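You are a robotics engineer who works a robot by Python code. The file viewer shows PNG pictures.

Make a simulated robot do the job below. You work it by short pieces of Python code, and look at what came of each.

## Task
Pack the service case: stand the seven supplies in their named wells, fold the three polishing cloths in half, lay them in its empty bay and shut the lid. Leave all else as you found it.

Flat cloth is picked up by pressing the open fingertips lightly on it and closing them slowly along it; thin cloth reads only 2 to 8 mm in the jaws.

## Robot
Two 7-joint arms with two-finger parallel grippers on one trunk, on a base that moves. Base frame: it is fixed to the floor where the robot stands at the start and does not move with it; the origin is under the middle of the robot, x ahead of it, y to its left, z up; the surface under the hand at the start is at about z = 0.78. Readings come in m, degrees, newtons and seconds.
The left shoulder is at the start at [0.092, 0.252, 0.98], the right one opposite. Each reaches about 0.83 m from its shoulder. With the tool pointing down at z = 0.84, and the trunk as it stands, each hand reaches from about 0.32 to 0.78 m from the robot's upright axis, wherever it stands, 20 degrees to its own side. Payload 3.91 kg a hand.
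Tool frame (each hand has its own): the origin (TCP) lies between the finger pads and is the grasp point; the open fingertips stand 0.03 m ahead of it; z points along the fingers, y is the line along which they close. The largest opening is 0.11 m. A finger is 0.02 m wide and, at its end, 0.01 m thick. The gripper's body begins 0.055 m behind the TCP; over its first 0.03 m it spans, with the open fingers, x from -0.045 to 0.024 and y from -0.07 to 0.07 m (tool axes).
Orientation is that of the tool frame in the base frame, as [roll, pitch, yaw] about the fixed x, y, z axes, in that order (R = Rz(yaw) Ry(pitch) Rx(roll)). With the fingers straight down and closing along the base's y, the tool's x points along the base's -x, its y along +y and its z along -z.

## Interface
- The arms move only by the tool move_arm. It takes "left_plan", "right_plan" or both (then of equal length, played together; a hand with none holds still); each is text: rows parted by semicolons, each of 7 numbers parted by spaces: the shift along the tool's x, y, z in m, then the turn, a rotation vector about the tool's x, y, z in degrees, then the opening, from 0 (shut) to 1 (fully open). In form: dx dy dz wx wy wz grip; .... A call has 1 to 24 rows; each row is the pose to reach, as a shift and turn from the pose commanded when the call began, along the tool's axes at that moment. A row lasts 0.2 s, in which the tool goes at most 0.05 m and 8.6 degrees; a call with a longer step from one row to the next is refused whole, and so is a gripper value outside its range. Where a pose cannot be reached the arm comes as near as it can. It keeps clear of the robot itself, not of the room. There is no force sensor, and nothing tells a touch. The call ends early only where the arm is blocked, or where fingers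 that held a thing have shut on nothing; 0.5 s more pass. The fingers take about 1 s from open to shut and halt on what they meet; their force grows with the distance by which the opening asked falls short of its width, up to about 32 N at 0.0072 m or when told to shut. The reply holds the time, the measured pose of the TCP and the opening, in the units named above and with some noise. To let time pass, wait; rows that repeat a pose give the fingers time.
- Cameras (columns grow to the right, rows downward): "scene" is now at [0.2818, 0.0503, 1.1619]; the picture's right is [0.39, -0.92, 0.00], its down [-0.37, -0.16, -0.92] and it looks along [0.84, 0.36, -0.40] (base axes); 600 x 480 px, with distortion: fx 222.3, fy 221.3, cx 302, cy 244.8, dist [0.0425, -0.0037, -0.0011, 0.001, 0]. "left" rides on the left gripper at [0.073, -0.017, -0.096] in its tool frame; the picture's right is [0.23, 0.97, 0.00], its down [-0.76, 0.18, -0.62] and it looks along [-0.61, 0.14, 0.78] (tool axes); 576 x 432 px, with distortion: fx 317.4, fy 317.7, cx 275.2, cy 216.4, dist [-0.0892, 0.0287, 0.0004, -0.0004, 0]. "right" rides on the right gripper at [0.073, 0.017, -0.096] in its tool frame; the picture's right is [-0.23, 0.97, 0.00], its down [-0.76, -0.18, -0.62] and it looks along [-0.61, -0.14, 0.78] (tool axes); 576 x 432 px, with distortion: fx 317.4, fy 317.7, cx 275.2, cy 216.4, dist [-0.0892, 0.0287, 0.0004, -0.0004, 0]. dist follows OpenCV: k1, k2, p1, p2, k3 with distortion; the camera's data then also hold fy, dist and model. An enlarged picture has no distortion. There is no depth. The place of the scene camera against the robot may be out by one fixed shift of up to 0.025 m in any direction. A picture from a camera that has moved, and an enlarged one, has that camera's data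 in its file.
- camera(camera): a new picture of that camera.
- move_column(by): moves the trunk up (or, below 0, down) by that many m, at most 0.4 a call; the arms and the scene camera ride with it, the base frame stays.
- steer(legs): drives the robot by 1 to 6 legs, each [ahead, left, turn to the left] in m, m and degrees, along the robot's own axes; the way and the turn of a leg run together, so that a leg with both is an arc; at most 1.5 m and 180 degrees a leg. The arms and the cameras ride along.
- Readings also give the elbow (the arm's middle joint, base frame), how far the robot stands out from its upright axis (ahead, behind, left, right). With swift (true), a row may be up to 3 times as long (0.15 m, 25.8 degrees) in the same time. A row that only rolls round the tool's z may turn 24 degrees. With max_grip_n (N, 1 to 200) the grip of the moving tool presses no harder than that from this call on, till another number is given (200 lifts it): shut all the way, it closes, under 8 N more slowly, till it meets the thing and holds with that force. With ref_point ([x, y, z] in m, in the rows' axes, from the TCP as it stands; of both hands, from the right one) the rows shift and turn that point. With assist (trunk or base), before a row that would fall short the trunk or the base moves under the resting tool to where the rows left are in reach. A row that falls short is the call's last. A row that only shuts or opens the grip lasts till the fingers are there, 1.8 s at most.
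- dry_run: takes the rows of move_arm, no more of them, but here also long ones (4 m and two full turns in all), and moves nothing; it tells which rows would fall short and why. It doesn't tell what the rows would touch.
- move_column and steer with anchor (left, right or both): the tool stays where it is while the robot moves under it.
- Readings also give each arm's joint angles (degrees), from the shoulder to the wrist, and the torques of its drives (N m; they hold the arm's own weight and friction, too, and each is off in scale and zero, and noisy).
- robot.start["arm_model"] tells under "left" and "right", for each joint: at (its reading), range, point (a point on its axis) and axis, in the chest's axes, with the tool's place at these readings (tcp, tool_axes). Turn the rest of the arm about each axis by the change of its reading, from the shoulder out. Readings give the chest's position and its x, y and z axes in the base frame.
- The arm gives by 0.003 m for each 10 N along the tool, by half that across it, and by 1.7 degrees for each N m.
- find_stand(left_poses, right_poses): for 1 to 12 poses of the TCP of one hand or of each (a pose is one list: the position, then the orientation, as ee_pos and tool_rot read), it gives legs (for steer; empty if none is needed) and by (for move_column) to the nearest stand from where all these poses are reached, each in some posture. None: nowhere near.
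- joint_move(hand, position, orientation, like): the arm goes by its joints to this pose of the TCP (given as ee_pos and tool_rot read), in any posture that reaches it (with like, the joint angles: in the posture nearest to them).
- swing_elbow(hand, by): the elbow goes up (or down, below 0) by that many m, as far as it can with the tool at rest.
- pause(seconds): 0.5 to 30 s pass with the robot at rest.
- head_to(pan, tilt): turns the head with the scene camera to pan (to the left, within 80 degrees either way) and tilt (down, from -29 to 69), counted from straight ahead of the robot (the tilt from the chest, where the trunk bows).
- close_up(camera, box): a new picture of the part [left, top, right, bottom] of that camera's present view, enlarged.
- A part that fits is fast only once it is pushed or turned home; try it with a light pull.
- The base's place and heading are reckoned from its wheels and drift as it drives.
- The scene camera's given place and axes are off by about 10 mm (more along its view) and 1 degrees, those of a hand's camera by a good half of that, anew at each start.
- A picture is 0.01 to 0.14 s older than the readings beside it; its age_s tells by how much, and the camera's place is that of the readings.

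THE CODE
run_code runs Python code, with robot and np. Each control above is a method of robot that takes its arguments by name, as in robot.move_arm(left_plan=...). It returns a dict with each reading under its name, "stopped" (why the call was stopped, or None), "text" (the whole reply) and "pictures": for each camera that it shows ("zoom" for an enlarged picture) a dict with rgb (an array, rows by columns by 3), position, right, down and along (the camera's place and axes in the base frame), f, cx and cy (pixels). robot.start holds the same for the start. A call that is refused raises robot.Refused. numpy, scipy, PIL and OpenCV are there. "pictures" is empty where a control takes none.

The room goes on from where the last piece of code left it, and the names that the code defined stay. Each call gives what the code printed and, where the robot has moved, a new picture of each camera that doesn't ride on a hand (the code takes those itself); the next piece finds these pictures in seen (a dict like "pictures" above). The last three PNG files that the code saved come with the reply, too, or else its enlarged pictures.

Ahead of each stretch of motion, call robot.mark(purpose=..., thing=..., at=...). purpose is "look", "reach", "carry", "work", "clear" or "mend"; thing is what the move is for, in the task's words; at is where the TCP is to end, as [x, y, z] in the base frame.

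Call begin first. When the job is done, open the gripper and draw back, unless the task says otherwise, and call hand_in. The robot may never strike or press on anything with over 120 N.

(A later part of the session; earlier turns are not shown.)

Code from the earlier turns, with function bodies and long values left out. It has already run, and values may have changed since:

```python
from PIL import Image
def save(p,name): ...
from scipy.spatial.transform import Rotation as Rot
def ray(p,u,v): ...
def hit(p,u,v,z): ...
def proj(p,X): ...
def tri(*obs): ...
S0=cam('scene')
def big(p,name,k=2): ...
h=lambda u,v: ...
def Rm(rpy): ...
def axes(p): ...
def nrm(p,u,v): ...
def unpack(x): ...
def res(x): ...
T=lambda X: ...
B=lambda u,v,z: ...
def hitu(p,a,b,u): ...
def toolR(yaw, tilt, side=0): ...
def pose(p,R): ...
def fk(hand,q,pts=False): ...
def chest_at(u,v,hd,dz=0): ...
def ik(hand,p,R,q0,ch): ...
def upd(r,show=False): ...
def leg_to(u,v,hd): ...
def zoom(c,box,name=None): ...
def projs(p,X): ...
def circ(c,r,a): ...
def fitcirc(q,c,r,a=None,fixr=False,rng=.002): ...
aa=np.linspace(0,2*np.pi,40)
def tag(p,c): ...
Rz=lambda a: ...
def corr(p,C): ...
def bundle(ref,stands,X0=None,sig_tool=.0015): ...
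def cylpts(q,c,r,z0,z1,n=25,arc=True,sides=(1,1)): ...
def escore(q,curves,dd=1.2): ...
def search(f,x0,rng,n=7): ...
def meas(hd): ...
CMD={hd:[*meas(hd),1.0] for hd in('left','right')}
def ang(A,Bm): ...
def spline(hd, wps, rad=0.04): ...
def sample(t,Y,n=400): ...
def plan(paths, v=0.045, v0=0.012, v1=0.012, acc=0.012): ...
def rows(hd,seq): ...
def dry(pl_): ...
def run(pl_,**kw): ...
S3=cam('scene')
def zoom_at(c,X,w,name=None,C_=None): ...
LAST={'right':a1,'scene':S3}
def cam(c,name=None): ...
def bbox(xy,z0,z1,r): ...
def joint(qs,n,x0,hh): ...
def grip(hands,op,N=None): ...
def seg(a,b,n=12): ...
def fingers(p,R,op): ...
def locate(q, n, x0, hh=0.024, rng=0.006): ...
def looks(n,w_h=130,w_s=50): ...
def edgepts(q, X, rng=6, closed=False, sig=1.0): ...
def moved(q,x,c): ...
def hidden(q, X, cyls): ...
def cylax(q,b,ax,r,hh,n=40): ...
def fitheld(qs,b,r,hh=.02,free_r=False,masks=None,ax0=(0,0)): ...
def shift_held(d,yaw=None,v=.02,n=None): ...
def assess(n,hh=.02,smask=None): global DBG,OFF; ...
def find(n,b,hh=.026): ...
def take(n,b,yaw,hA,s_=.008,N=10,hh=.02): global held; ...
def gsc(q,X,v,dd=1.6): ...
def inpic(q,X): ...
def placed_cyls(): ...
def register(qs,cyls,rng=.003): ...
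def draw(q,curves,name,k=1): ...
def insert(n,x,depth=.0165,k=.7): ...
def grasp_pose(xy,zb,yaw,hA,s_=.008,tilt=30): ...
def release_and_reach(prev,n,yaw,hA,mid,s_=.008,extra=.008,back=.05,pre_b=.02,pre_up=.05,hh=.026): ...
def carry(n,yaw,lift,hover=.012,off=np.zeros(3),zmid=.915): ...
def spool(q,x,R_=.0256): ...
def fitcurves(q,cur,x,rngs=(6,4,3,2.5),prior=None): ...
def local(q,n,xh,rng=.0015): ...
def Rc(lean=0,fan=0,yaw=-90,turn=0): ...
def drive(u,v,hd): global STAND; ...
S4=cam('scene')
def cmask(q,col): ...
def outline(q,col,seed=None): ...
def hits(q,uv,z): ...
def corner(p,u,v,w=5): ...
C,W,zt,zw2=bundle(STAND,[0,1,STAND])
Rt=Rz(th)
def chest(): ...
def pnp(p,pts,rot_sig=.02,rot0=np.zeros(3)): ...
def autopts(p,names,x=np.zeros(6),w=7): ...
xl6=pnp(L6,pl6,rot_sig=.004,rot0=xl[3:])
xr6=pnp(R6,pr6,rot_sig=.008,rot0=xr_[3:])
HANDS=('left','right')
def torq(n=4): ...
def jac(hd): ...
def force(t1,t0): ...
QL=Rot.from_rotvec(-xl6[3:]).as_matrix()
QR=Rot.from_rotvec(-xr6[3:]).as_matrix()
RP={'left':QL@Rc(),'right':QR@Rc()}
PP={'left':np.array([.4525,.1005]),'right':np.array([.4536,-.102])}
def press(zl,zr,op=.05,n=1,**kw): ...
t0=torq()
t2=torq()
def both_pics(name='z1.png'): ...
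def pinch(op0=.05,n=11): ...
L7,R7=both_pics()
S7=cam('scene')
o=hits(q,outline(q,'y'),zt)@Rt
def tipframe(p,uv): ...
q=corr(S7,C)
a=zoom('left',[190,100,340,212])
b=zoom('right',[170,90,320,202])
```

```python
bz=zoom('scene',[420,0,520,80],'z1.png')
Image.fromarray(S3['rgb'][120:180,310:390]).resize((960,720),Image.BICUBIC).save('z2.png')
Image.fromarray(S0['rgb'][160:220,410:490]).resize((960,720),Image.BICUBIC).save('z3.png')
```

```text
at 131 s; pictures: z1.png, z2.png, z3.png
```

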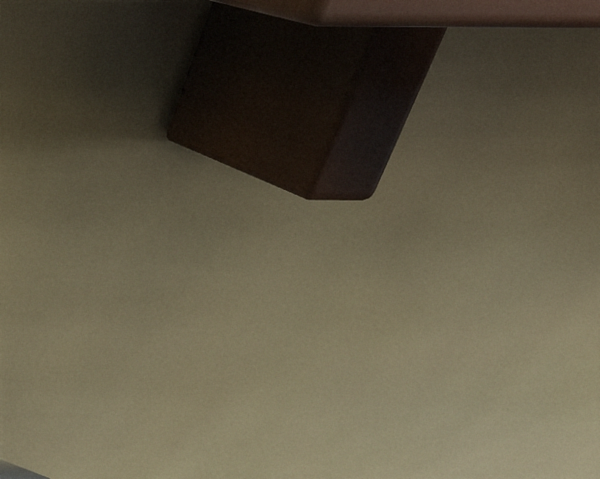

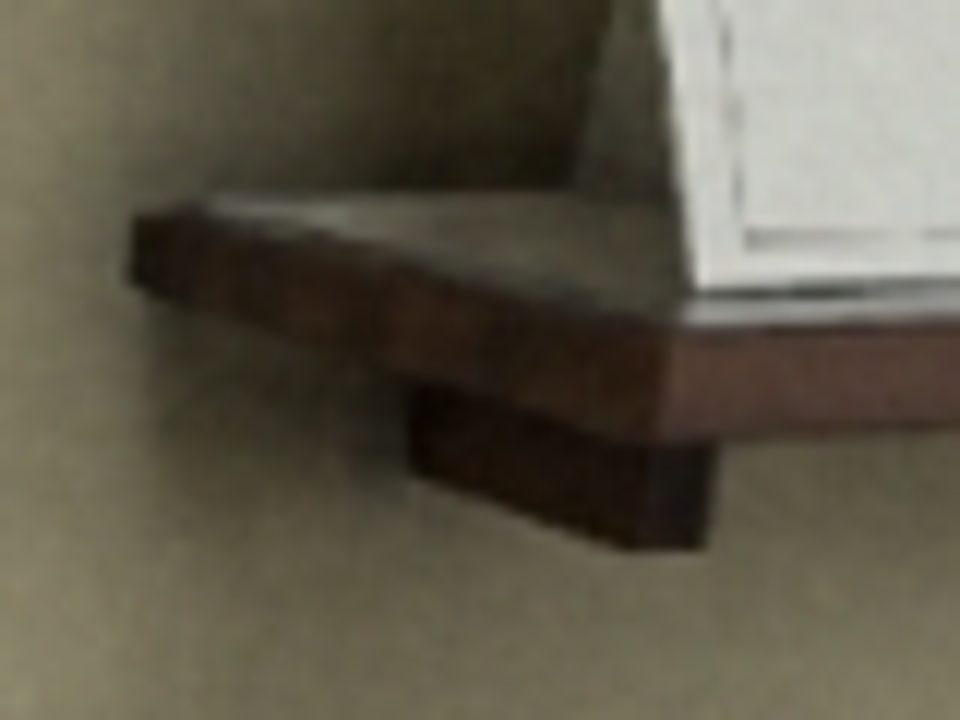

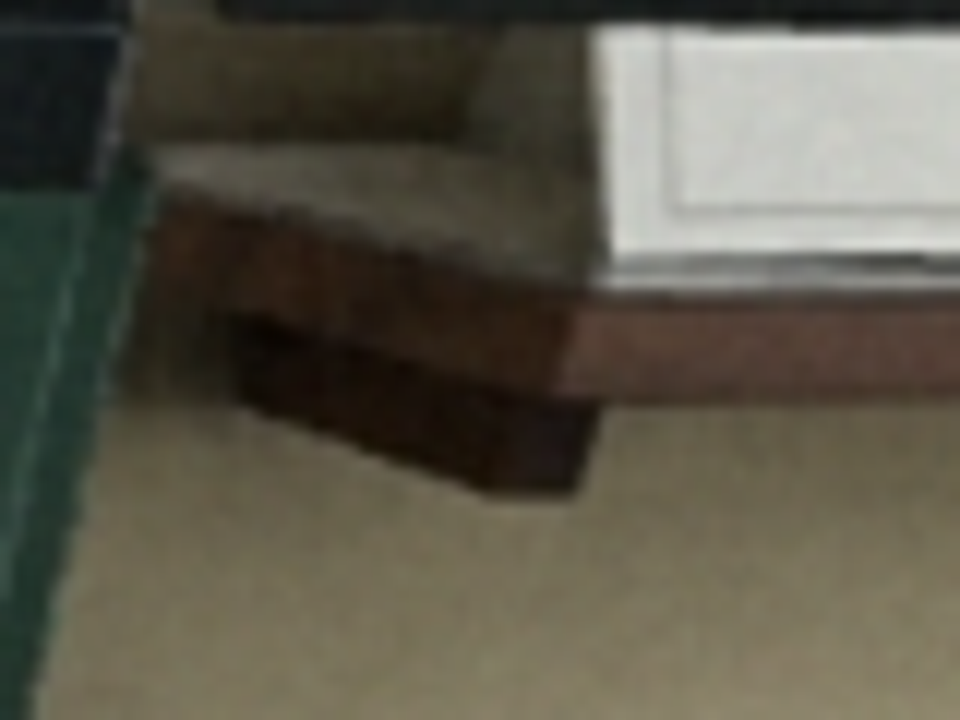

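```python
qb_,q3,q0_=corr(bz,C),corr(S3,C),corr(S0,C)
e3=lambda a,b:(310+a/12-.5,120+b/12-.5);e0=lambda a,b:(410+a/12-.5,160+b/12-.5)
for n,o in dict(shelf=[(qb_,318,27),(q3,*e3(655,442)),(q0_,*e0(555,402))],brf=[(qb_,308,199),(q3,*e3(635,551)),(q0_,*e0(490,498))],brb=[(qb_,167,137),(q3,*e3(412,472)),(q0_,*e0(238,402))]).items():
    X,r=tri(*o);print(n,T(X),r)
q=corr(S4,C)
print('bay',[T(hit(q,*uv,.824)).round(4) for uv in[(416,230.5),(396,177.5),(268,229)]])
```

```text
shelf [ 0.6925 -0.3338  1.1111] [0.0001, 0.0008, 0.0006]
brf [ 0.8125 -0.4064  1.0706] [0.0, 0.0005, 0.0005]
brb [ 0.9026 -0.4018  1.0724] [0.0002, 0.0002, 0.0003]
bay [array([ 0.6169, -0.3648,  0.824 ]), array([ 0.7954, -0.3694,  0.824 ]), array([ 0.6134, -0.079 ,  0.824 ])]
at 131 s; pictures: none, as the robot has not moved
```

```python
def setpair():
    global REL
    tips={k:T(meas(k)[0]+meas(k)[1][:,2]*.03) for k in HANDS};c=(tips['left']+tips['right'])/2;REL={k:tips[k]-c for k in HANDS};return c
QH={'left':QL,'right':QR}
def pair(wps):
    out={k:[] for k in HANDS}
    for w in wps:
        u,v,z,ln,op=w[:5];f=w[5] if len(w)>5 else 1.
        for k in HANDS:
            R=QH[k]@Rc(ln);rel=REL[k]*f+(1-f)*np.array([0,np.sign(REL[k][1])*np.linalg.norm(REL[k][:2]),0])
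            out[k].append((B(*(np.array([u,v,z])+rel))-R[:,2]*.03,R,op))
    return out
def handpts(p,R,g,hd):
    sy=.017 if hd=='right' else -.017;o=g*.055
    L=[(x,y,z) for x in np.linspace(-.045,.024,3) for y in np.linspace(-.07,.07,7) for z in(-.055,-.08,-.105)]
    L+=[(.05*np.cos(a),.05*np.sin(a),z) for a in aa[::3] for z in(-.11,-.14)]+[(-.068,y,z) for y in(-.02,.02) for z in(-.07,-.13)]
    L+=[(.073+a,sy+b,-.105+c) for a in(-.022,.035) for b in(-.025,.025) for c in(-.03,.025)]
    L+=[(x,s_*(o+t),z) for x in(-.01,.01) for s_ in(-1,1) for t,z in[(0,.03),(.01,.03),(.01,.01),(.015,.008),(.016,-.01),(.018,-.03)]]
    L+=[tuple(np.array([0,0,-.19])+.064*d) for d in Rot.random(40,random_state=1).apply([0,0,1])]
    return (p+np.array(L)@R.T)@Rt+np.array([-.004,0,.007])
def boxd(X,lo,hi): return np.linalg.norm(np.maximum(np.maximum(np.array(lo)-X,X-np.array(hi)),0),axis=1).min()
def clearance(pl_):
    for hd,sq in pl_.items():
        X=np.vstack([handpts(*w,hd) for w in sq])
        lid=min(boxd(X,[.793+.165*(z-.825),-.372,z],[.9,.14,z+.01]) for z in np.arange(.82,1.005,.01))
        print(hd,'shelf %.3f lid %.3f latch %.3f frontwall %.3f rightwall %.3f divider %.3f bottles %.3f jars %.3f minz %.3f'%(boxd(X,[.69,-1,1.11],[.9,-.333,1.5]),lid,boxd(X,[.83,-.16,1],[.86,-.07,1.026]),boxd(X,[.614,-.37,0],[.622,.14,.825]),boxd(X,[.614,-.372,0],[.79,-.365,.825]),boxd(X,[.614,-.071,0],[.79,-.066,.819]),boxd(X,[.715,-.05,0],[.75,.12,.87]),boxd(X,[.63,-.052,0],[.68,.12,.84]),X[:,2].min()))
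c=setpair();print(c,REL)
VB=-.2165
pl_=plan(pair([(c[0]+.002,c[1],.85,0,0),(c[0]+.02,c[1]-.03,.925,3,0),(.53,-.16,.955,20,0),(.62,VB,.955,38,0),(.69,VB,.948,48,0),(.76,VB,.925,50,0)]),v=.03,v0=.006,v1=.006,acc=.006)
clearance(pl_);dry({k:v[1::2]+v[-1:] for k,v in pl_.items()});print(len(pl_['left']))
```

```text
[ 0.4531 -0.0015  0.7816] {'left': array([-0.0007,  0.1011, -0.0007]), 'right': array([ 0.0007, -0.1011,  0.0007])}
left shelf 0.168 lid 0.048 latch 0.091 frontwall 0.109 rightwall 0.231 divider 0.110 bottles 0.077 jars 0.100 minz 0.792
right shelf 0.031 lid 0.047 latch 0.139 frontwall 0.108 rightwall 0.107 divider 0.112 bottles 0.198 jars 0.120 minz 0.794
12 rows
every row is in reach
23
at 131 s; pictures: scene
```

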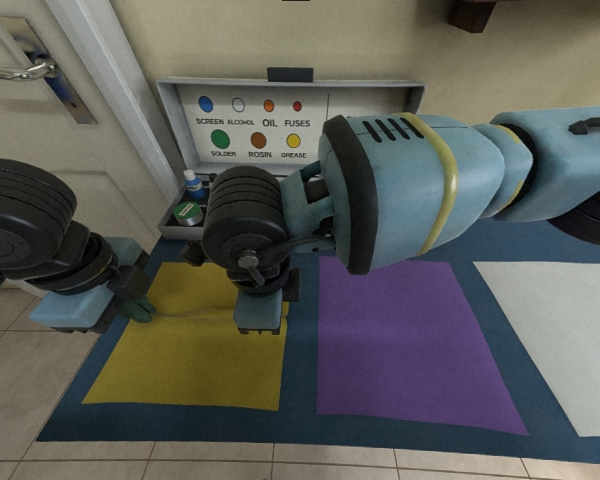

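```python
robot.mark(purpose="work",thing="yellow polishing cloth (fold it in half)",at=B(.52,-.06,.985).tolist())
run(plan(pair([(c[0]+.002,c[1],.85,0,0),(c[0]+.02,c[1]-.03,.925,3,0),(.53,-.17,.955,20,0)]),v=.028,v0=.006,v1=.008,acc=.006))
both_pics();
```

```text
left t 134.6 at [ 0.5194 -0.0687  0.983 ] err mm [ 0.4 -0.1  0.5] deg 0.12 open 0.0018 q [151.4, 30.3, -83.5, 115.7, 97.1, -95.7, -3.6] elbow [0.417 0.234 1.109]
right t 134.6 at [ 0.5203 -0.2709  0.9843] err mm [-0.1  0.1  0.4] deg 0.5 open 0.0018 q [153.5, 33.4, -85.8, 116.5, -81.2, 95.2, -6.1] elbow [ 0.408 -0.57   1.114]
at 135 s; pictures: scene, z1.png
```

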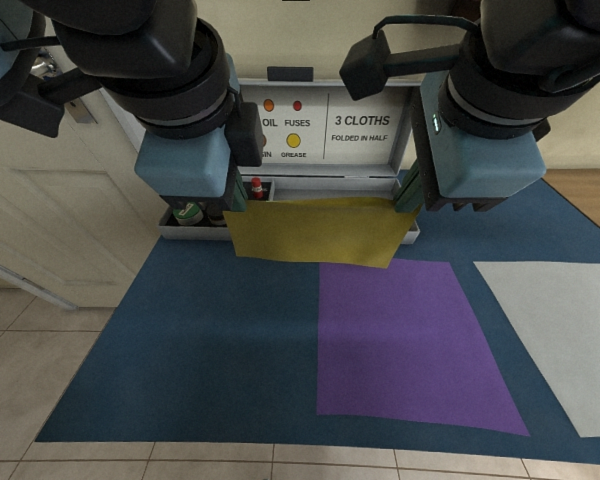

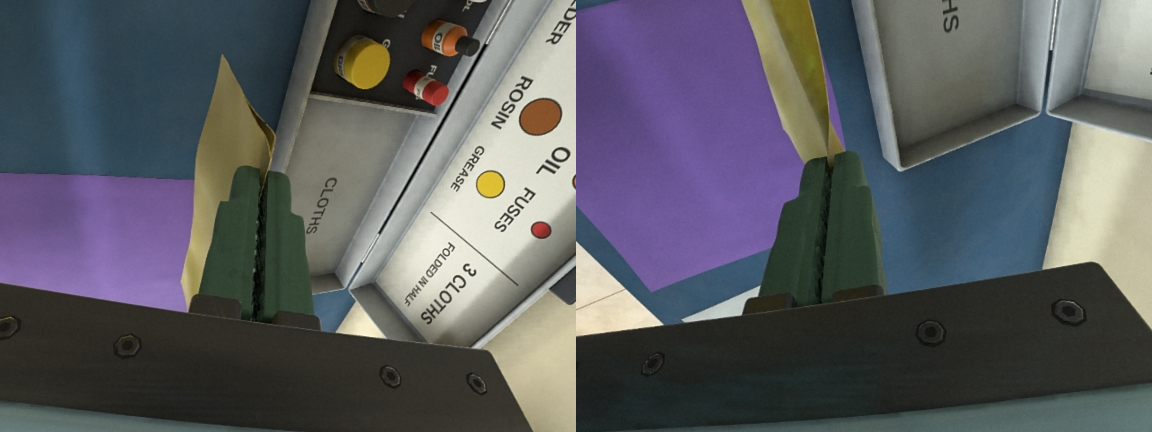

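```python
robot.mark(purpose="carry",thing="folded yellow cloth to the bay",at=B(.647,VB+.1,.83).tolist())
pl_=plan(pair([(.62,VB,.955,38,0),(.69,VB,.948,48,0),(.765,VB,.922,50,0)]),v=.028,v0=.008,v1=.005,acc=.006);clearance(pl_)
run(pl_)
both_pics();cam('scene');bs=zoom('scene',[250,130,430,274],'z2.png')
```

```text
left shelf 0.168 lid 0.042 latch 0.090 frontwall 0.107 rightwall 0.229 divider 0.107 bottles 0.075 jars 0.097 minz 0.920
right shelf 0.031 lid 0.041 latch 0.135 frontwall 0.110 rightwall 0.104 divider 0.223 bottles 0.206 jars 0.220 minz 0.922
left t 138.2 at [ 0.7417 -0.1153  0.9414] err mm [ 0.5 -0.   0.9] deg 0.18 open 0.0018 q [142.5, 17.1, -97.3, 87.6, 56.4, -72.8, -11.6] elbow [0.46  0.162 1.065]
right t 138.2 at [ 0.7433 -0.3184  0.9425] err mm [ 0.6 -0.9  0.5] deg 0.35 open 0.0018 q [141.9, 34.3, -96.1, 96.7, -123.6, 70.1, -19.5] elbow [ 0.428 -0.574  1.053]
at 139 s; pictures: scene, z1.png, z2.png
```

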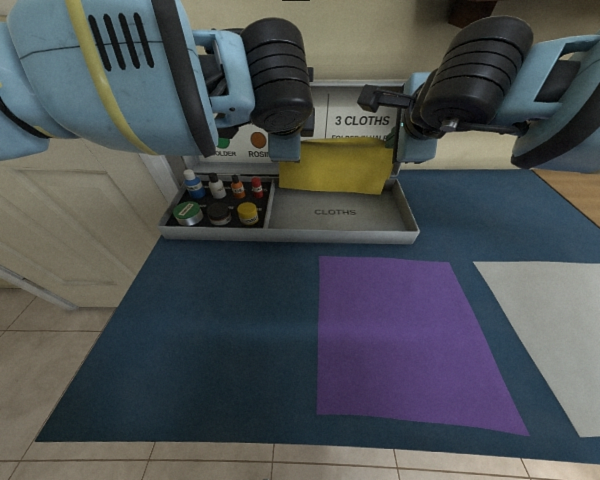

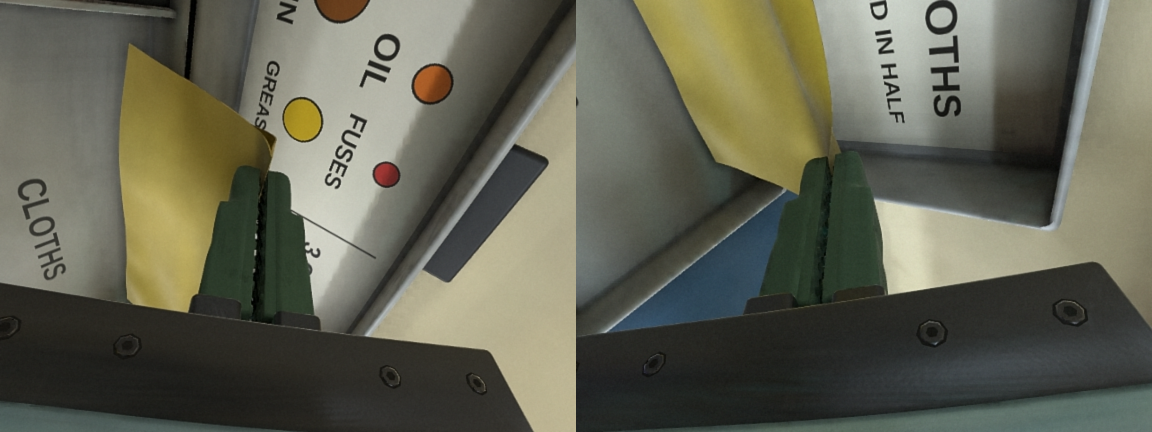

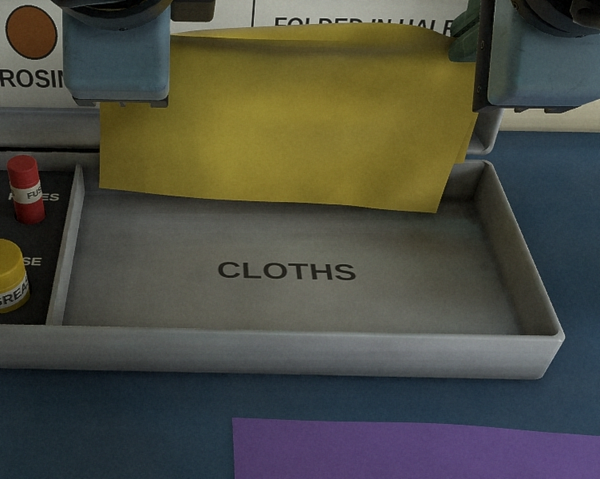

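```python
a,b=LAST['left'],LAST['right'];qs=corr(bs,C)
ql=moved(corr(a,C),np.r_[B(-.0035,-.003,.007),0,0,0],a['tool'][0]);qr=moved(corr(b,C),np.r_[B(-.006,0,.006),0,0,0],b['tool'][0])
for n,o in dict(nl=[(qs,100,188),(ql,129,43)],nr=[(qs,437,213),(qr,140,161)],cornerback=[(qs,491,162),(qr,212,190)]).items():
    X,r=tri(*o);print(n,T(X),r)
o,d=ray(qs,464,163);o=T(o);d=T(d)
for u in(.76,.77,.78,.79):print(o+d*(u-o[0])/d[0])
print(T(hit(qs,85,167,.8187)),T(hit(qs,484,165,.824)),T(hit(qs,556,333,.824)),T(hit(qs,62,325,.8187)))
```

```text
nl [ 0.7638 -0.0885  0.8155] [0.0024, 0.0024]
nr [ 0.7614 -0.3338  0.7989] [0.0006, 0.0006]
cornerback [ 0.7931 -0.3747  0.8226] [0.002, 0.002]
[ 0.76   -0.3396  0.8422]
[ 0.77   -0.3438  0.8356]
[ 0.78  -0.348  0.829]
[ 0.79   -0.3522  0.8224]
[ 0.782  -0.0742  0.8187] [ 0.7855 -0.3652  0.824 ] [ 0.6171 -0.3667  0.824 ] [ 0.6205 -0.0773  0.8187]
at 139 s; pictures: none, as the robot has not moved
```

```python
VB=-.2205
def lay(dz=0,u0=.772,uf=.659):
    pl_=plan(pair([(u0,VB,.910+dz,50,0),(u0-.01,VB,.892+dz,49,0),(.737,VB,.866+dz,45,0),(.705,VB,.836+dz,37,0),(.678,VB,.814+dz,29,0),(uf,VB,.803+dz,24,0)]),v=.018,v0=.006,v1=.005,acc=.004)
    clearance(pl_);return pl_
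run(lay())
both_pics();cam('scene');bs=zoom('scene',[250,130,430,274],'z2.png')
```

```text
left shelf 0.167 lid 0.033 latch 0.083 frontwall 0.010 rightwall 0.192 divider 0.038 bottles 0.059 jars 0.057 minz 0.805
right shelf 0.044 lid 0.032 latch 0.130 frontwall 0.011 rightwall 0.033 divider 0.168 bottles 0.185 jars 0.177 minz 0.807
left t 142.5 at [ 0.6465 -0.1191  0.8302] err mm [0.5 0.1 0.5] deg 0.23 open 0.0018 q [135.3, 19.1, -96.6, 96.0, 73.7, -79.5, -10.3] elbow [0.465 0.173 1.024]
right t 142.5 at [ 0.6478 -0.3229  0.8318] err mm [ 0.3 -1.4  0.7] deg 0.12 open 0.0018 q [137.2, 37.8, -98.9, 105.5, -105.5, 77.0, -19.3] elbow [ 0.423 -0.592  1.026]
at 142 s; pictures: scene, z1.png, z2.png
```

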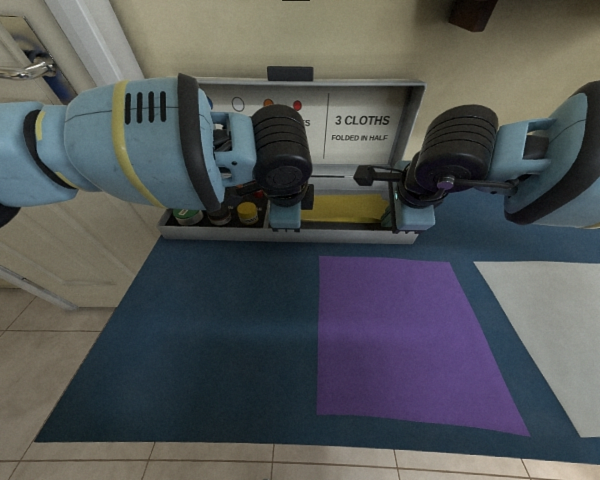

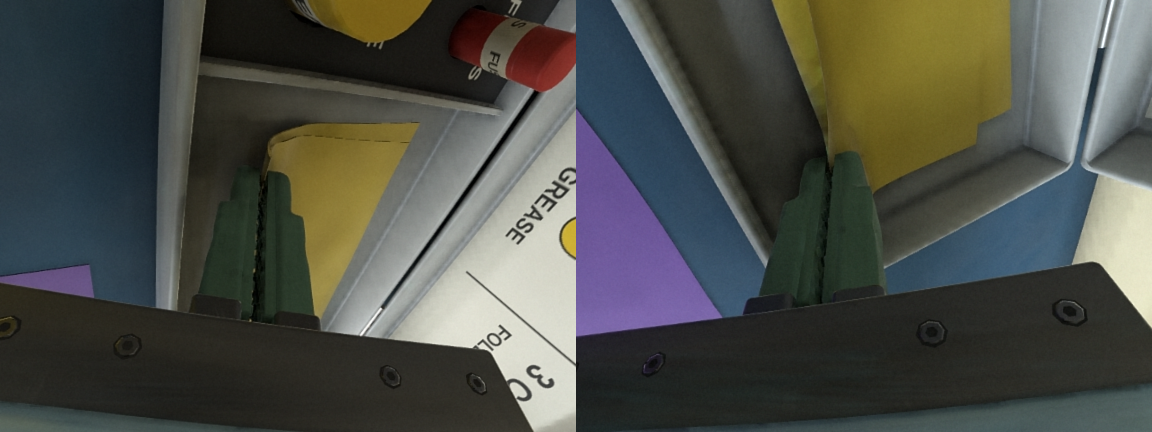

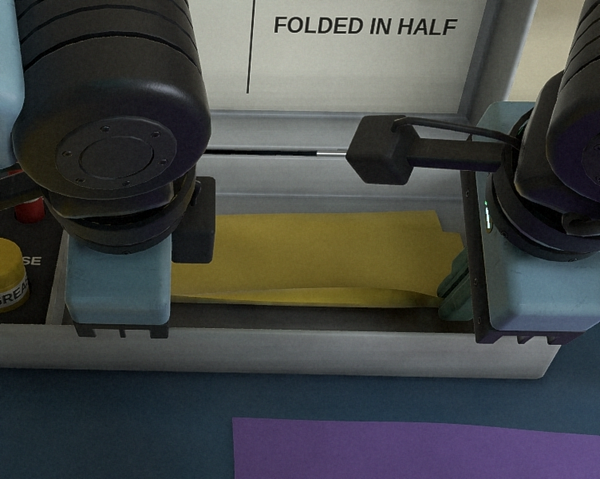

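```python
def mid(col,ins=.0225):
    l=(T(W[col+'fl'])+T(W[col+'nl']))/2;r=(T(W[col+'fr'])+T(W[col+'nr']))/2;d=(l-r)/np.linalg.norm(l-r)
    return {'left':l-d*ins,'right':r+d*ins},np.degrees(np.arctan2(-d[0],d[1]))
def letgo_wps(op=.013):
    out={}
    for k in HANDS:
        p,R,_=CMD[k];p1=p+B(.003,0,.0015);out[k]=(p1,R)
    run({k:[(out[k][0],out[k][1],op/.11)]*3 for k in HANDS})
    return {k:[(p-R[:,2]*.025,R,op+.002),(p-R[:,2]*.06,R,op+.006)] for k,(p,R) in out.items()}
robot.mark(purpose="clear",thing="folded yellow cloth",at=B(.62,VB+.1,.885).tolist())
w=letgo_wps()
M,turn=mid('p');print(M,turn)
OT={'left':np.array([-.0035,-.0032]),'right':np.array([-.002,-.0006])}
robot.mark(purpose="reach",thing="purple polishing cloth",at=B(*M['left'][:2],.812).tolist())
for k in HANDS:w[k]+=[(B(*(M[k][:2]-OT[k]+[.05,.02]),.895),QH[k]@Rc(6,turn=turn),.05),(B(*(M[k][:2]-OT[k]),.872),QH[k]@Rc(turn=turn),.05)]
pl_=plan(w,v=.035,v0=.008,v1=.01,acc=.008);clearance(pl_);dry(pl_)
run(pl_)
L8,R8=both_pics();cam('scene');bs=zoom('scene',[250,130,430,274],'z2.png')
```

```text
left t 143.1 at [ 0.6494 -0.1188  0.8311] err mm [ 0.4  0.4 -0.1] deg 0.23 open 0.0129 q [135.3, 18.9, -96.5, 95.3, 73.8, -79.4, -10.9] elbow [0.465 0.172 1.024]
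right t 143.1 at [ 0.6504 -0.3229  0.8328] err mm [-0.1 -1.4  0.2] deg 0.12 open 0.0129 q [137.2, 37.6, -98.8, 104.8, -105.3, 76.9, -19.8] elbow [ 0.423 -0.591  1.026]
{'left': array([ 0.4536, -0.1969,  0.7896]), 'right': array([ 0.4466, -0.396 ,  0.7898])} -2.034554260321328
left shelf 0.192 lid 0.123 latch 0.165 frontwall 0.005 rightwall 0.190 divider 0.038 bottles 0.075 jars 0.057 minz 0.811
right shelf 0.091 lid 0.121 latch 0.199 frontwall 0.007 rightwall 0.033 divider 0.173 bottles 0.188 jars 0.180 minz 0.812
11 rows
every row is in reach
left t 145.8 at [ 0.4572 -0.1941  0.8724] err mm [ 0.1 -0.4  0.4] deg 0.17 open 0.051 q [138.7, 9.1, -87.0, 106.8, 102.1, -90.7, 6.3] elbow [0.47  0.115 1.049]
right t 145.8 at [ 0.4478 -0.3965  0.8733] err mm [-0.7 -1.1  1.3] deg 0.32 open 0.051 q [144.3, 58.9, -92.3, 132.4, -75.0, 93.5, -13.6] elbow [ 0.335 -0.682  1.038]
at 146 s; pictures: scene, z1.png, z2.png
```

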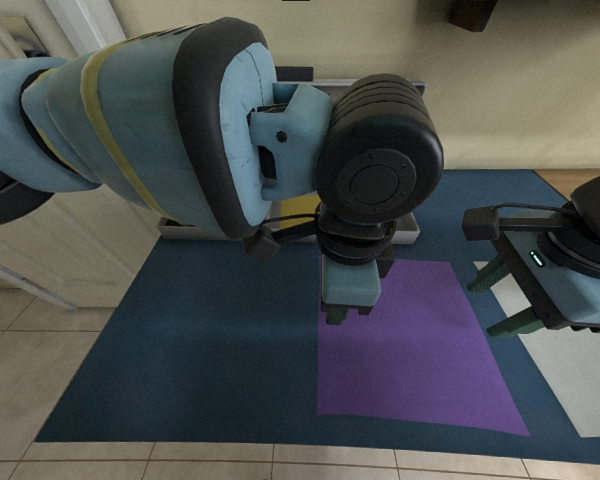

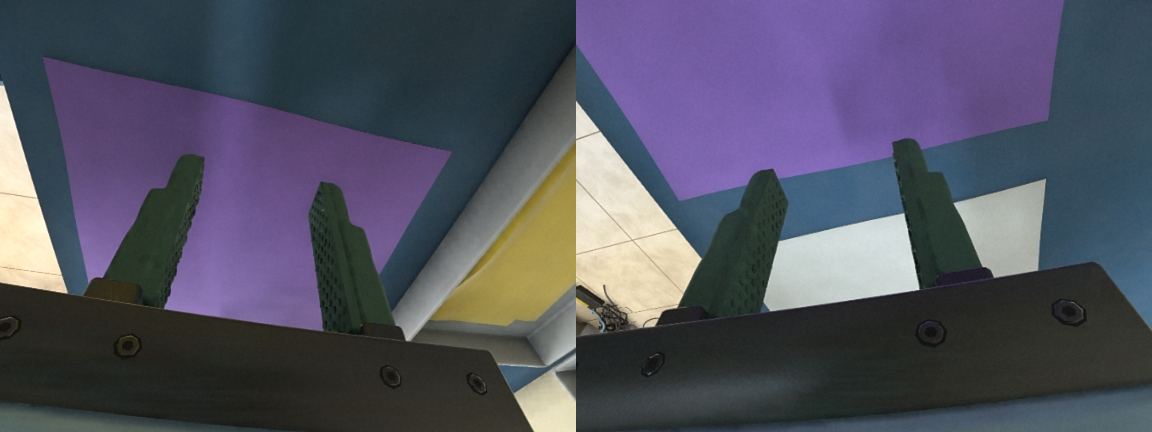

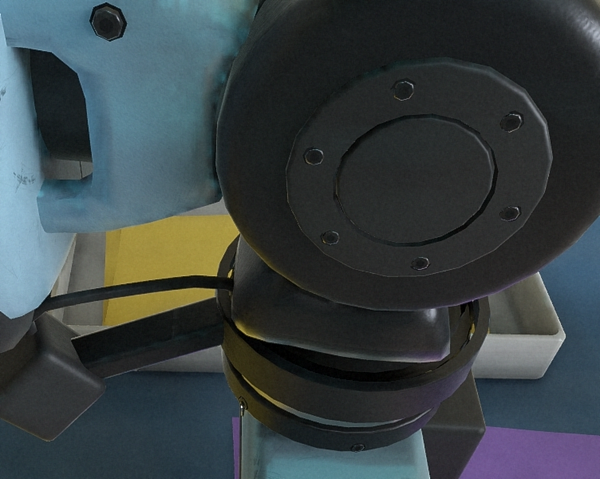

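```python
zoom('left',[400,130,576,350],'z1.png')
pl8=autopts(L8,['pfl','pnl'],xl6);xl8=pnp(L8,pl8,rot_sig=.006,rot0=xl6[3:])
pr8=[('pfr',corner(R8,471,120,w=4)),('pnr',corner(R8,103,200,w=4)),('wfl',corner(R8,470,178,w=4))];xr8=pnp(R8,pr8,rot_sig=.01,rot0=xr6[3:])
print(pl8,pr8)
```

```text
left true-told mm [-2.6  3.2  6.1] deg [ 0.66  0.1  -0.7 ] sd [0.8 0.5 0.4] [0.34 0.33 0.15] res [-0.   0.2  0.  -0.1]
right true-told mm [-0.7  3.5  4.4] deg [-0.03 -0.29 -0.03] sd [1.2 0.7 0.5] [0.54 0.41 0.27] res [-0.3  0.2 -0.1 -0.1  0.4 -0.1]
[('pfl', (451.41619873046875, 151.26881408691406)), ('pnl', (42.595420837402344, 56.379878997802734))] [('pfr', (471.2593994140625, 119.6456298828125)), ('pnr', (102.78668975830078, 200.3939666748047)), ('wfl', (469.551025390625, 178.35243225097656))]
at 146 s; pictures: z1.png
```

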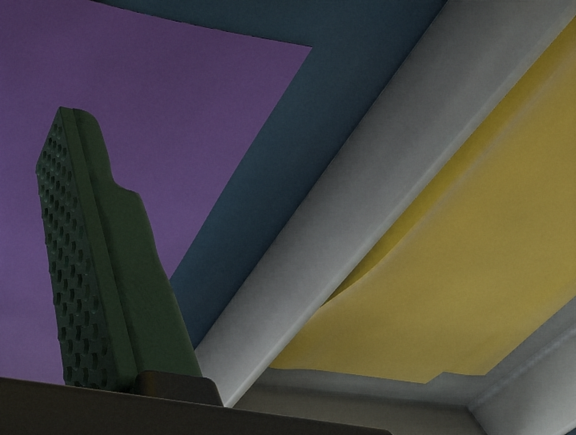

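```python
def touch(M,turn,xs,av,zc,pressd=.0025):
    global PP,RP,QH,t0
    for k in HANDS:
        rv=T(xs[k][3:]);rv[1]=np.radians(av[k]);QH[k]=Rot.from_rotvec(-B(*rv)).as_matrix();RP[k]=QH[k]@Rc(turn=turn)
        PP[k]=M[k][:2]-T(xs[k][:3])[:2];CMD[k][0]=meas(k)[0]
    t0=torq(3)
    run(plan({k:[(B(*PP[k],zc[k]+.012+.03),RP[k],.05),(B(*PP[k],zc[k]-pressd+.03),RP[k],.05)] for k in HANDS},v=.02,v0=.012,v1=.003,acc=.006))
    force(torq(3),t0)
touch(M,turn,{'left':xl8,'right':xr8},{'left':.2,'right':.15},{'left':.7818,'right':.7828})
L9,R9=both_pics()
print('left far',tipframe(L9,(513,195)),'right far',tipframe(R9,(539,162)),'right near',tipframe(R9,(57,257)))
```

```text
left t 147.3 at [ 0.4562 -0.1999  0.8118] err mm [0.  0.2 2.5] deg 0.22 open 0.0507 q [133.8, 8.0, -92.8, 107.7, 95.7, -85.7, 7.9] elbow [0.475 0.11  1.019]
right t 147.3 at [ 0.4477 -0.3991  0.813 ] err mm [0.4 0.5 2.7] deg 0.42 open 0.0507 q [138.0, 60.0, -97.7, 134.4, -84.6, 87.9, -13.9] elbow [ 0.335 -0.686  1.013]
left dtau [-1.7  -1.02 -1.58  0.74 -0.09  0.15 -0.09] Fz 5.1 wrench [1.54 0.86 5.62 0.01 0.35 0.09]
right dtau [-2.89  0.44 -1.88  1.53 -0.04 -0.32  0.02] Fz 8.2 wrench [ 4.4   0.73  8.94 -0.43  0.95  0.01]
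left far [0.1218 0.0215 0.    ] right far [ 0.1225 -0.0241  0.    ] right near [-0.1249 -0.0194  0.    ]
at 147 s; pictures: scene, z1.png
```

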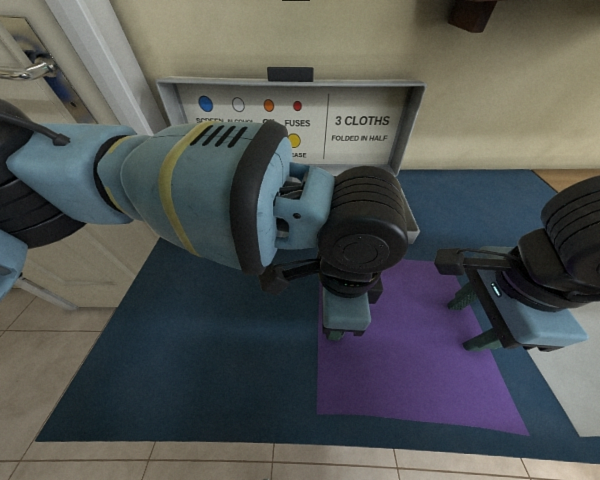

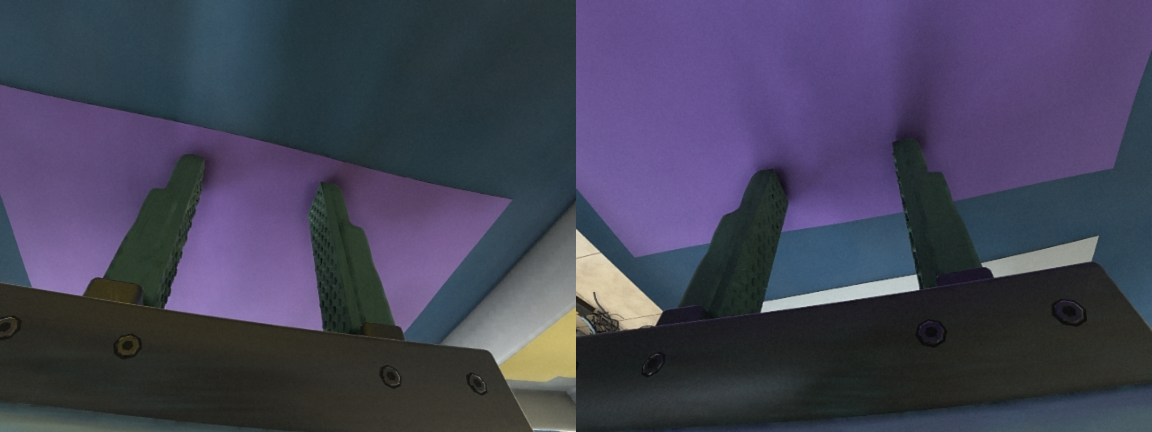

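```python
def close_to(a,b,step=.004):
    n=int(np.ceil((a-b)/step));return run({k:[(CMD[k][0],CMD[k][1],g/.11) for g in list(np.linspace(a,b,n+1)[1:])+([0] if b==0 else [])] for k in HANDS})
def halves(col):
    a,b=both_pics();s_=cam('scene');out={}
    for p in(a,b):
        q=corr(p,C);t,R=p['tool'];tip=t+R[:,2]*.03;uv=outline(q,col)[::2];uv=uv[(uv[:,0]>3)&(uv[:,0]<572)&(uv[:,1]>3)]
        X=(hits(q,uv,tip[2])-tip);y=R[:,1]*np.sign(T(R[:,1])[0]);al=X@y;ac=X@np.cross([0,0,1],y)
        m=(ac>-.03)&(ac<.03);print(p['cam'],'near %.4f far %.4f'%(al[m].min(),al[m].max()))
    q=corr(s_,C);o=hits(q,outline(q,col)[::2],zt)@Rt
    print('scene near edge',[o[np.abs(o[:,1]-T(meas(k)[0])[1])<.006,0].min().round(4) if (np.abs(o[:,1]-T(meas(k)[0])[1])<.006).any() else None for k in HANDS])
halves('p')
robot.mark(purpose="work",thing="purple polishing cloth (pinch its middle line to fold it)",at=CMD['left'][0].tolist())
close_to(.05,.034);halves('p')
```

```text
left near -0.1034 far 0.1247
right near -0.1235 far 0.1237
scene near edge [np.float64(0.332), np.float64(0.3236)]
left t 149.1 at [ 0.4551 -0.1998  0.8111] err mm [-1.2  0.3  1.8] deg 0.33 open 0.0336 q [133.6, 8.1, -92.8, 107.6, 95.9, -85.7, 7.7] elbow [0.475 0.11  1.018]
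right t 149.1 at [ 0.4459 -0.3987  0.8131] err mm [-1.3  0.9  2.8] deg 0.65 open 0.0333 q [137.9, 60.0, -97.7, 134.4, -84.3, 87.9, -13.8] elbow [ 0.335 -0.686  1.013]
left near -0.1127 far 0.1264
right near -0.1146 far 0.1254
scene near edge [np.float64(0.3393), np.float64(0.33)]
at 149 s; pictures: scene, z1.png
```

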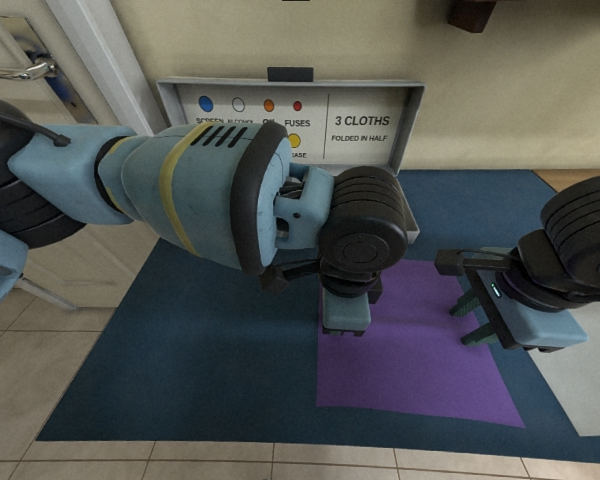

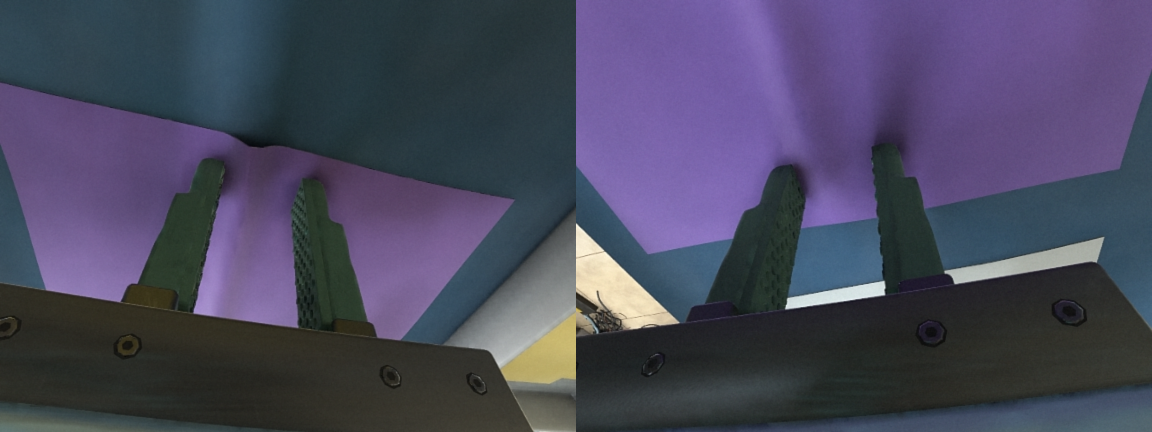

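```python
def close_tilt(a,b,deg,step=.004,dz=0):
    n=int(np.ceil((a-b)/step));out={}
    for k in HANDS:
        p,R,_=CMD[k];tip=p+R[:,2]*.03+[0,0,dz];R1=Rot.from_rotvec(B(0,np.radians(deg[k]),0)).as_matrix()@R
        out[k]=[(tip-R1[:,2]*.03,R1,g/.11) for g in list(np.linspace(a,b,n+1))+([0] if b==0 else [])]
    return run(out)
close_tilt(.034,.02,{'left':.9,'right':.9});halves('p')
```

```text
left t 151.3 at [ 0.4575 -0.1999  0.8114] err mm [0.8 0.2 2.1] deg 0.2 open 0.0195 q [133.4, 8.2, -92.6, 107.1, 96.2, -85.8, 7.1] elbow [0.475 0.11  1.017]
right t 151.3 at [ 0.4477 -0.3986  0.8129] err mm [-0.   0.9  2.6] deg 0.24 open 0.0198 q [137.8, 59.8, -97.5, 133.9, -84.0, 88.0, -14.3] elbow [ 0.337 -0.685  1.013]
left near -0.1072 far -0.0013
right near -0.1087 far 0.1197
scene near edge [np.float64(0.3468), np.float64(0.3378)]
at 151 s; pictures: scene, z1.png
```

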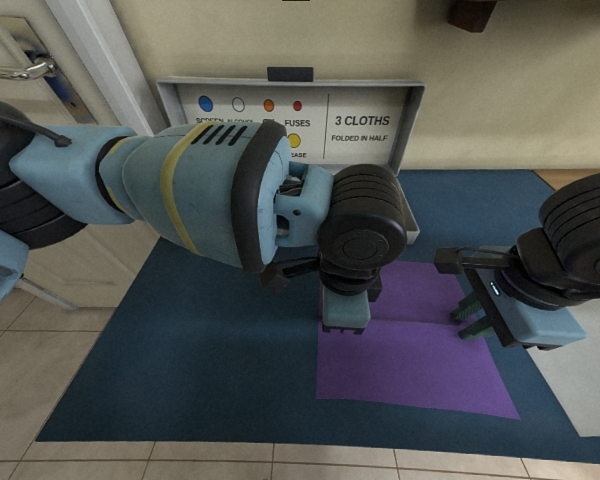

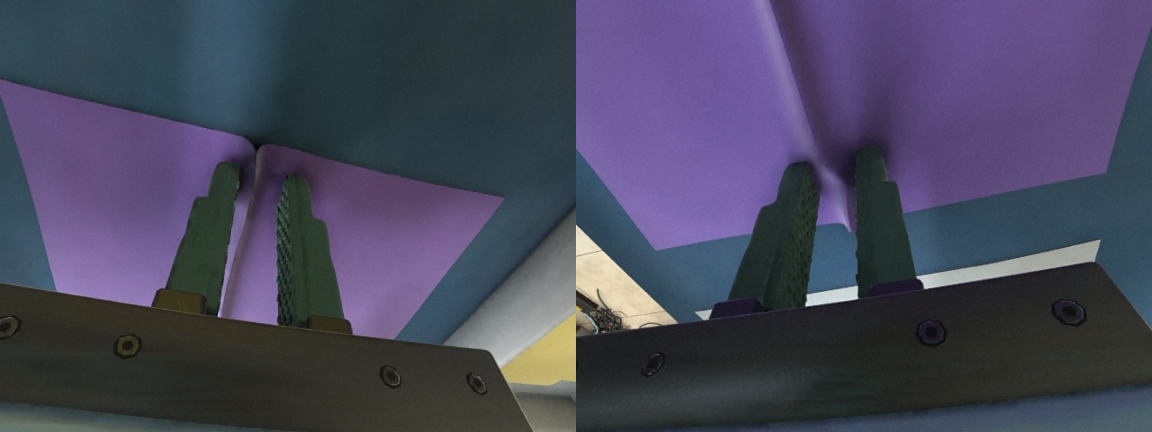

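```python
close_tilt(.02,0,{'left':3.0,'right':3.0},dz=.0008);halves('p')
a,b=LAST['left'],LAST['right']
for p in(a,b):
    q=corr(p,C);t,R=p['tool'];tip=t+R[:,2]*.03;m=cmask(q,'p');yy,xx_=np.nonzero(m);i=np.argmax(xx_-(yy*.3 if p['cam']=='left' else -yy*2)) if p['cam']=='left' else None
    if i is not None:print('left far',tipframe(p,(xx_[i],yy[i])))
```

```text
left t 153.7 at [ 0.4582 -0.2003  0.8119] err mm [-0.  -0.2  1.9] deg 0.34 open 0.0018 q [132.5, 8.3, -91.8, 105.3, 98.5, -86.3, 5.1] elbow [0.475 0.111 1.012]
right t 153.7 at [ 0.4501 -0.3985  0.8135] err mm [0.8 1.  2.5] deg 0.36 open 0.0021 q [137.4, 58.9, -97.3, 131.5, -81.2, 89.0, -15.5] elbow [ 0.341 -0.681  1.012]
left near -0.0981 far 0.0013
right near -0.0954 far 0.1091
scene near edge [np.float64(0.3553), np.float64(0.3512)]
left far [0.1174 0.0149 0.    ]
at 154 s; pictures: scene, z1.png
```

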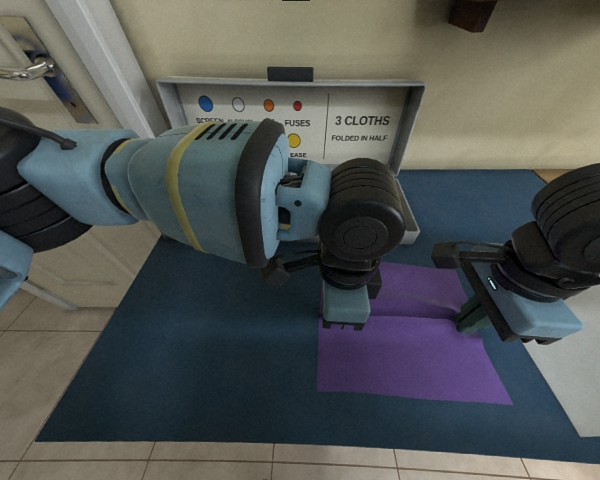

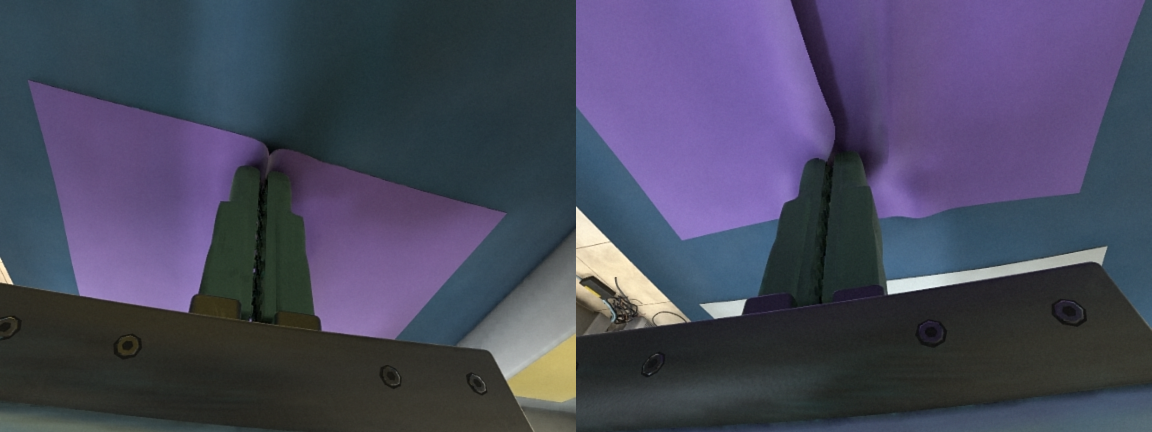

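```python
a=zoom('left',[225,120,321,192]);b=zoom('right',[250,140,390,245])
g=lambda im:(255*(im/255.)**.55).astype(np.uint8)
Image.fromarray(g(a['rgb'])).resize((1152,870),Image.BICUBIC).save('z1.png');Image.fromarray(g(b['rgb'])).resize((1152,870),Image.BICUBIC).save('z2.png')
c_=zoom('scene',[370,270,500,374]);Image.fromarray(g(c_['rgb'])).save('z3.png')
```

```text
at 154 s; pictures: z1.png, z2.png, z3.png
```

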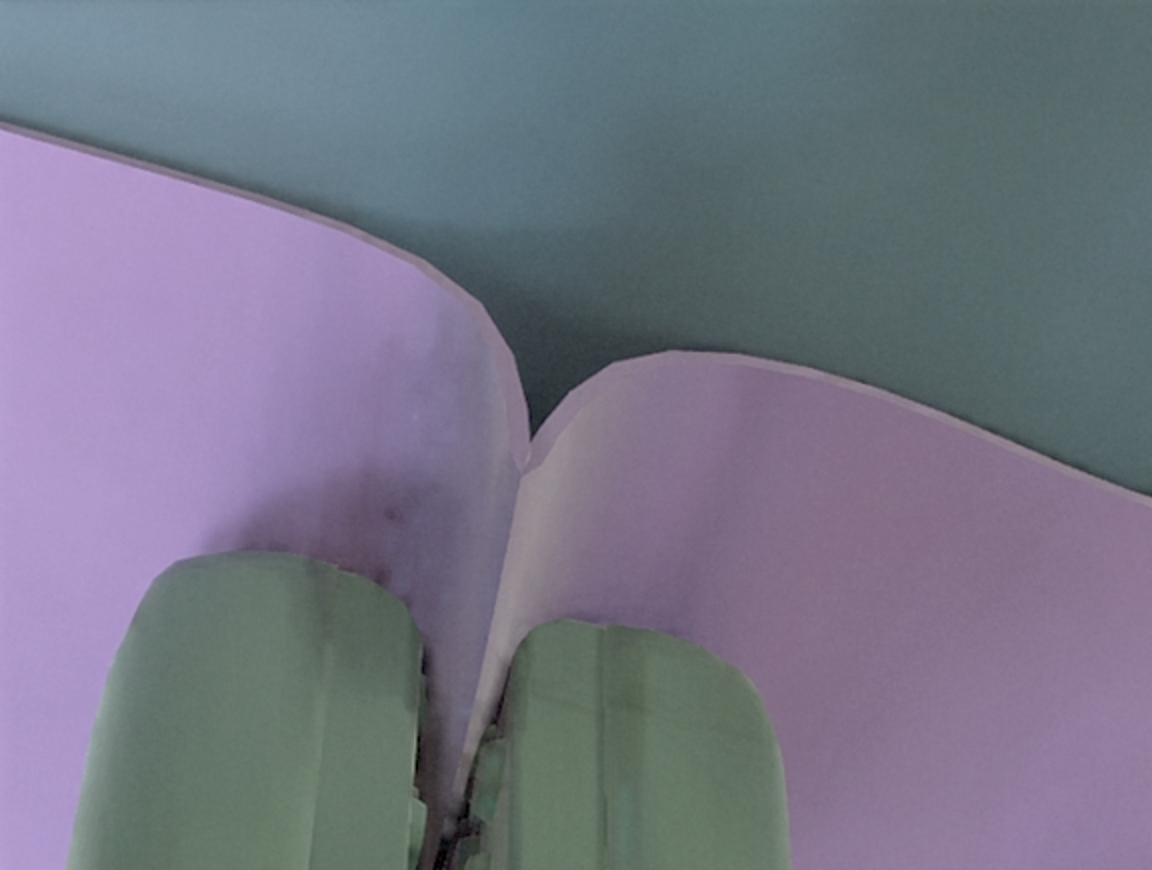

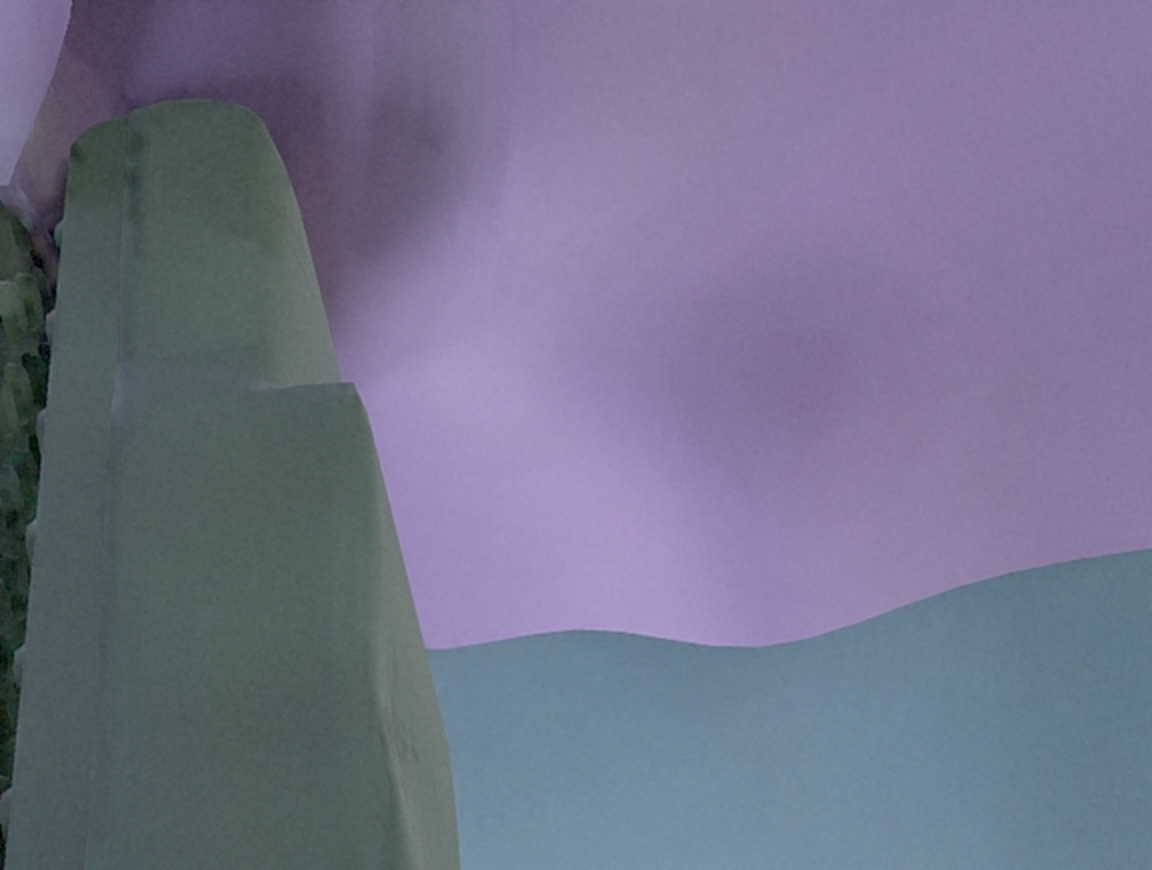

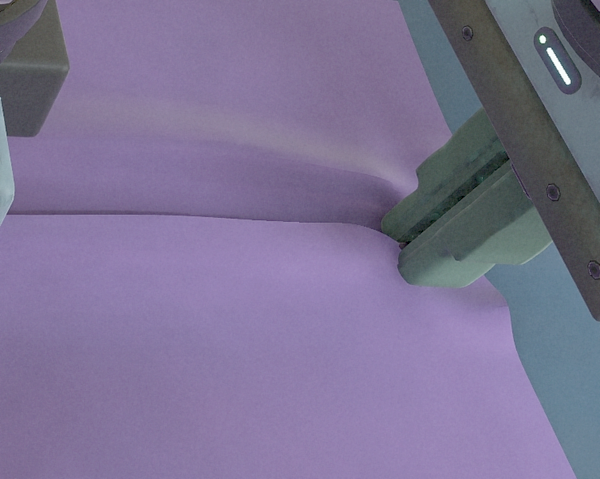

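```python
c=setpair();print(c,REL)
robot.mark(purpose="work",thing="purple polishing cloth (fold it in half)",at=B(.50,-.17,.97).tolist())
def lift_carry(c):
    return plan(pair([(c[0]+.002,c[1],.85,0,0,.6),(c[0]+.025,c[1]+(VB-c[1])*.2,.925,4,0,0),(.54,c[1]+(VB-c[1])*.8,.955,22,0,0),(.62,VB,.958,38,0,0),(.69,VB,.952,48,0,0),(.765,VB,.927,50,0,0)]),v=.028,v0=.006,v1=.005,acc=.006)
pl_=lift_carry(c);clearance(pl_);dry({k:v[1::2]+v[-1:] for k,v in pl_.items()})
run({k:v[:9] for k,v in pl_.items()}) if False else None
run(pl_)
c=setpair()
both_pics();cam('scene');bs=zoom('scene',[250,130,430,274],'z2.png')
```

```text
[ 0.4523 -0.2997  0.7828] {'left': array([ 0.0041,  0.0989, -0.0008]), 'right': array([-0.0041, -0.0989,  0.0008])}
left shelf 0.159 lid 0.043 latch 0.085 frontwall 0.099 rightwall 0.156 divider 0.115 bottles 0.084 jars 0.105 minz 0.792
right shelf 0.028 lid 0.043 latch 0.137 frontwall 0.107 rightwall 0.107 divider 0.228 bottles 0.211 jars 0.225 minz 0.793
12 rows
every row is in reach
left t 158.4 at [ 0.7426 -0.122   0.946 ] err mm [ 0.7 -0.5 -0.2] deg 0.34 open 0.0018 q [142.5, 15.7, -96.6, 86.1, 56.8, -73.8, -11.9] elbow [0.461 0.154 1.066]
right t 158.4 at [ 0.7432 -0.3193  0.9452] err mm [ 1.3  0.2 -1. ] deg 0.47 open 0.0018 q [142.4, 34.4, -96.5, 96.8, -123.1, 69.8, -19.7] elbow [ 0.427 -0.575  1.056]
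at 159 s; pictures: scene, z1.png, z2.png
```

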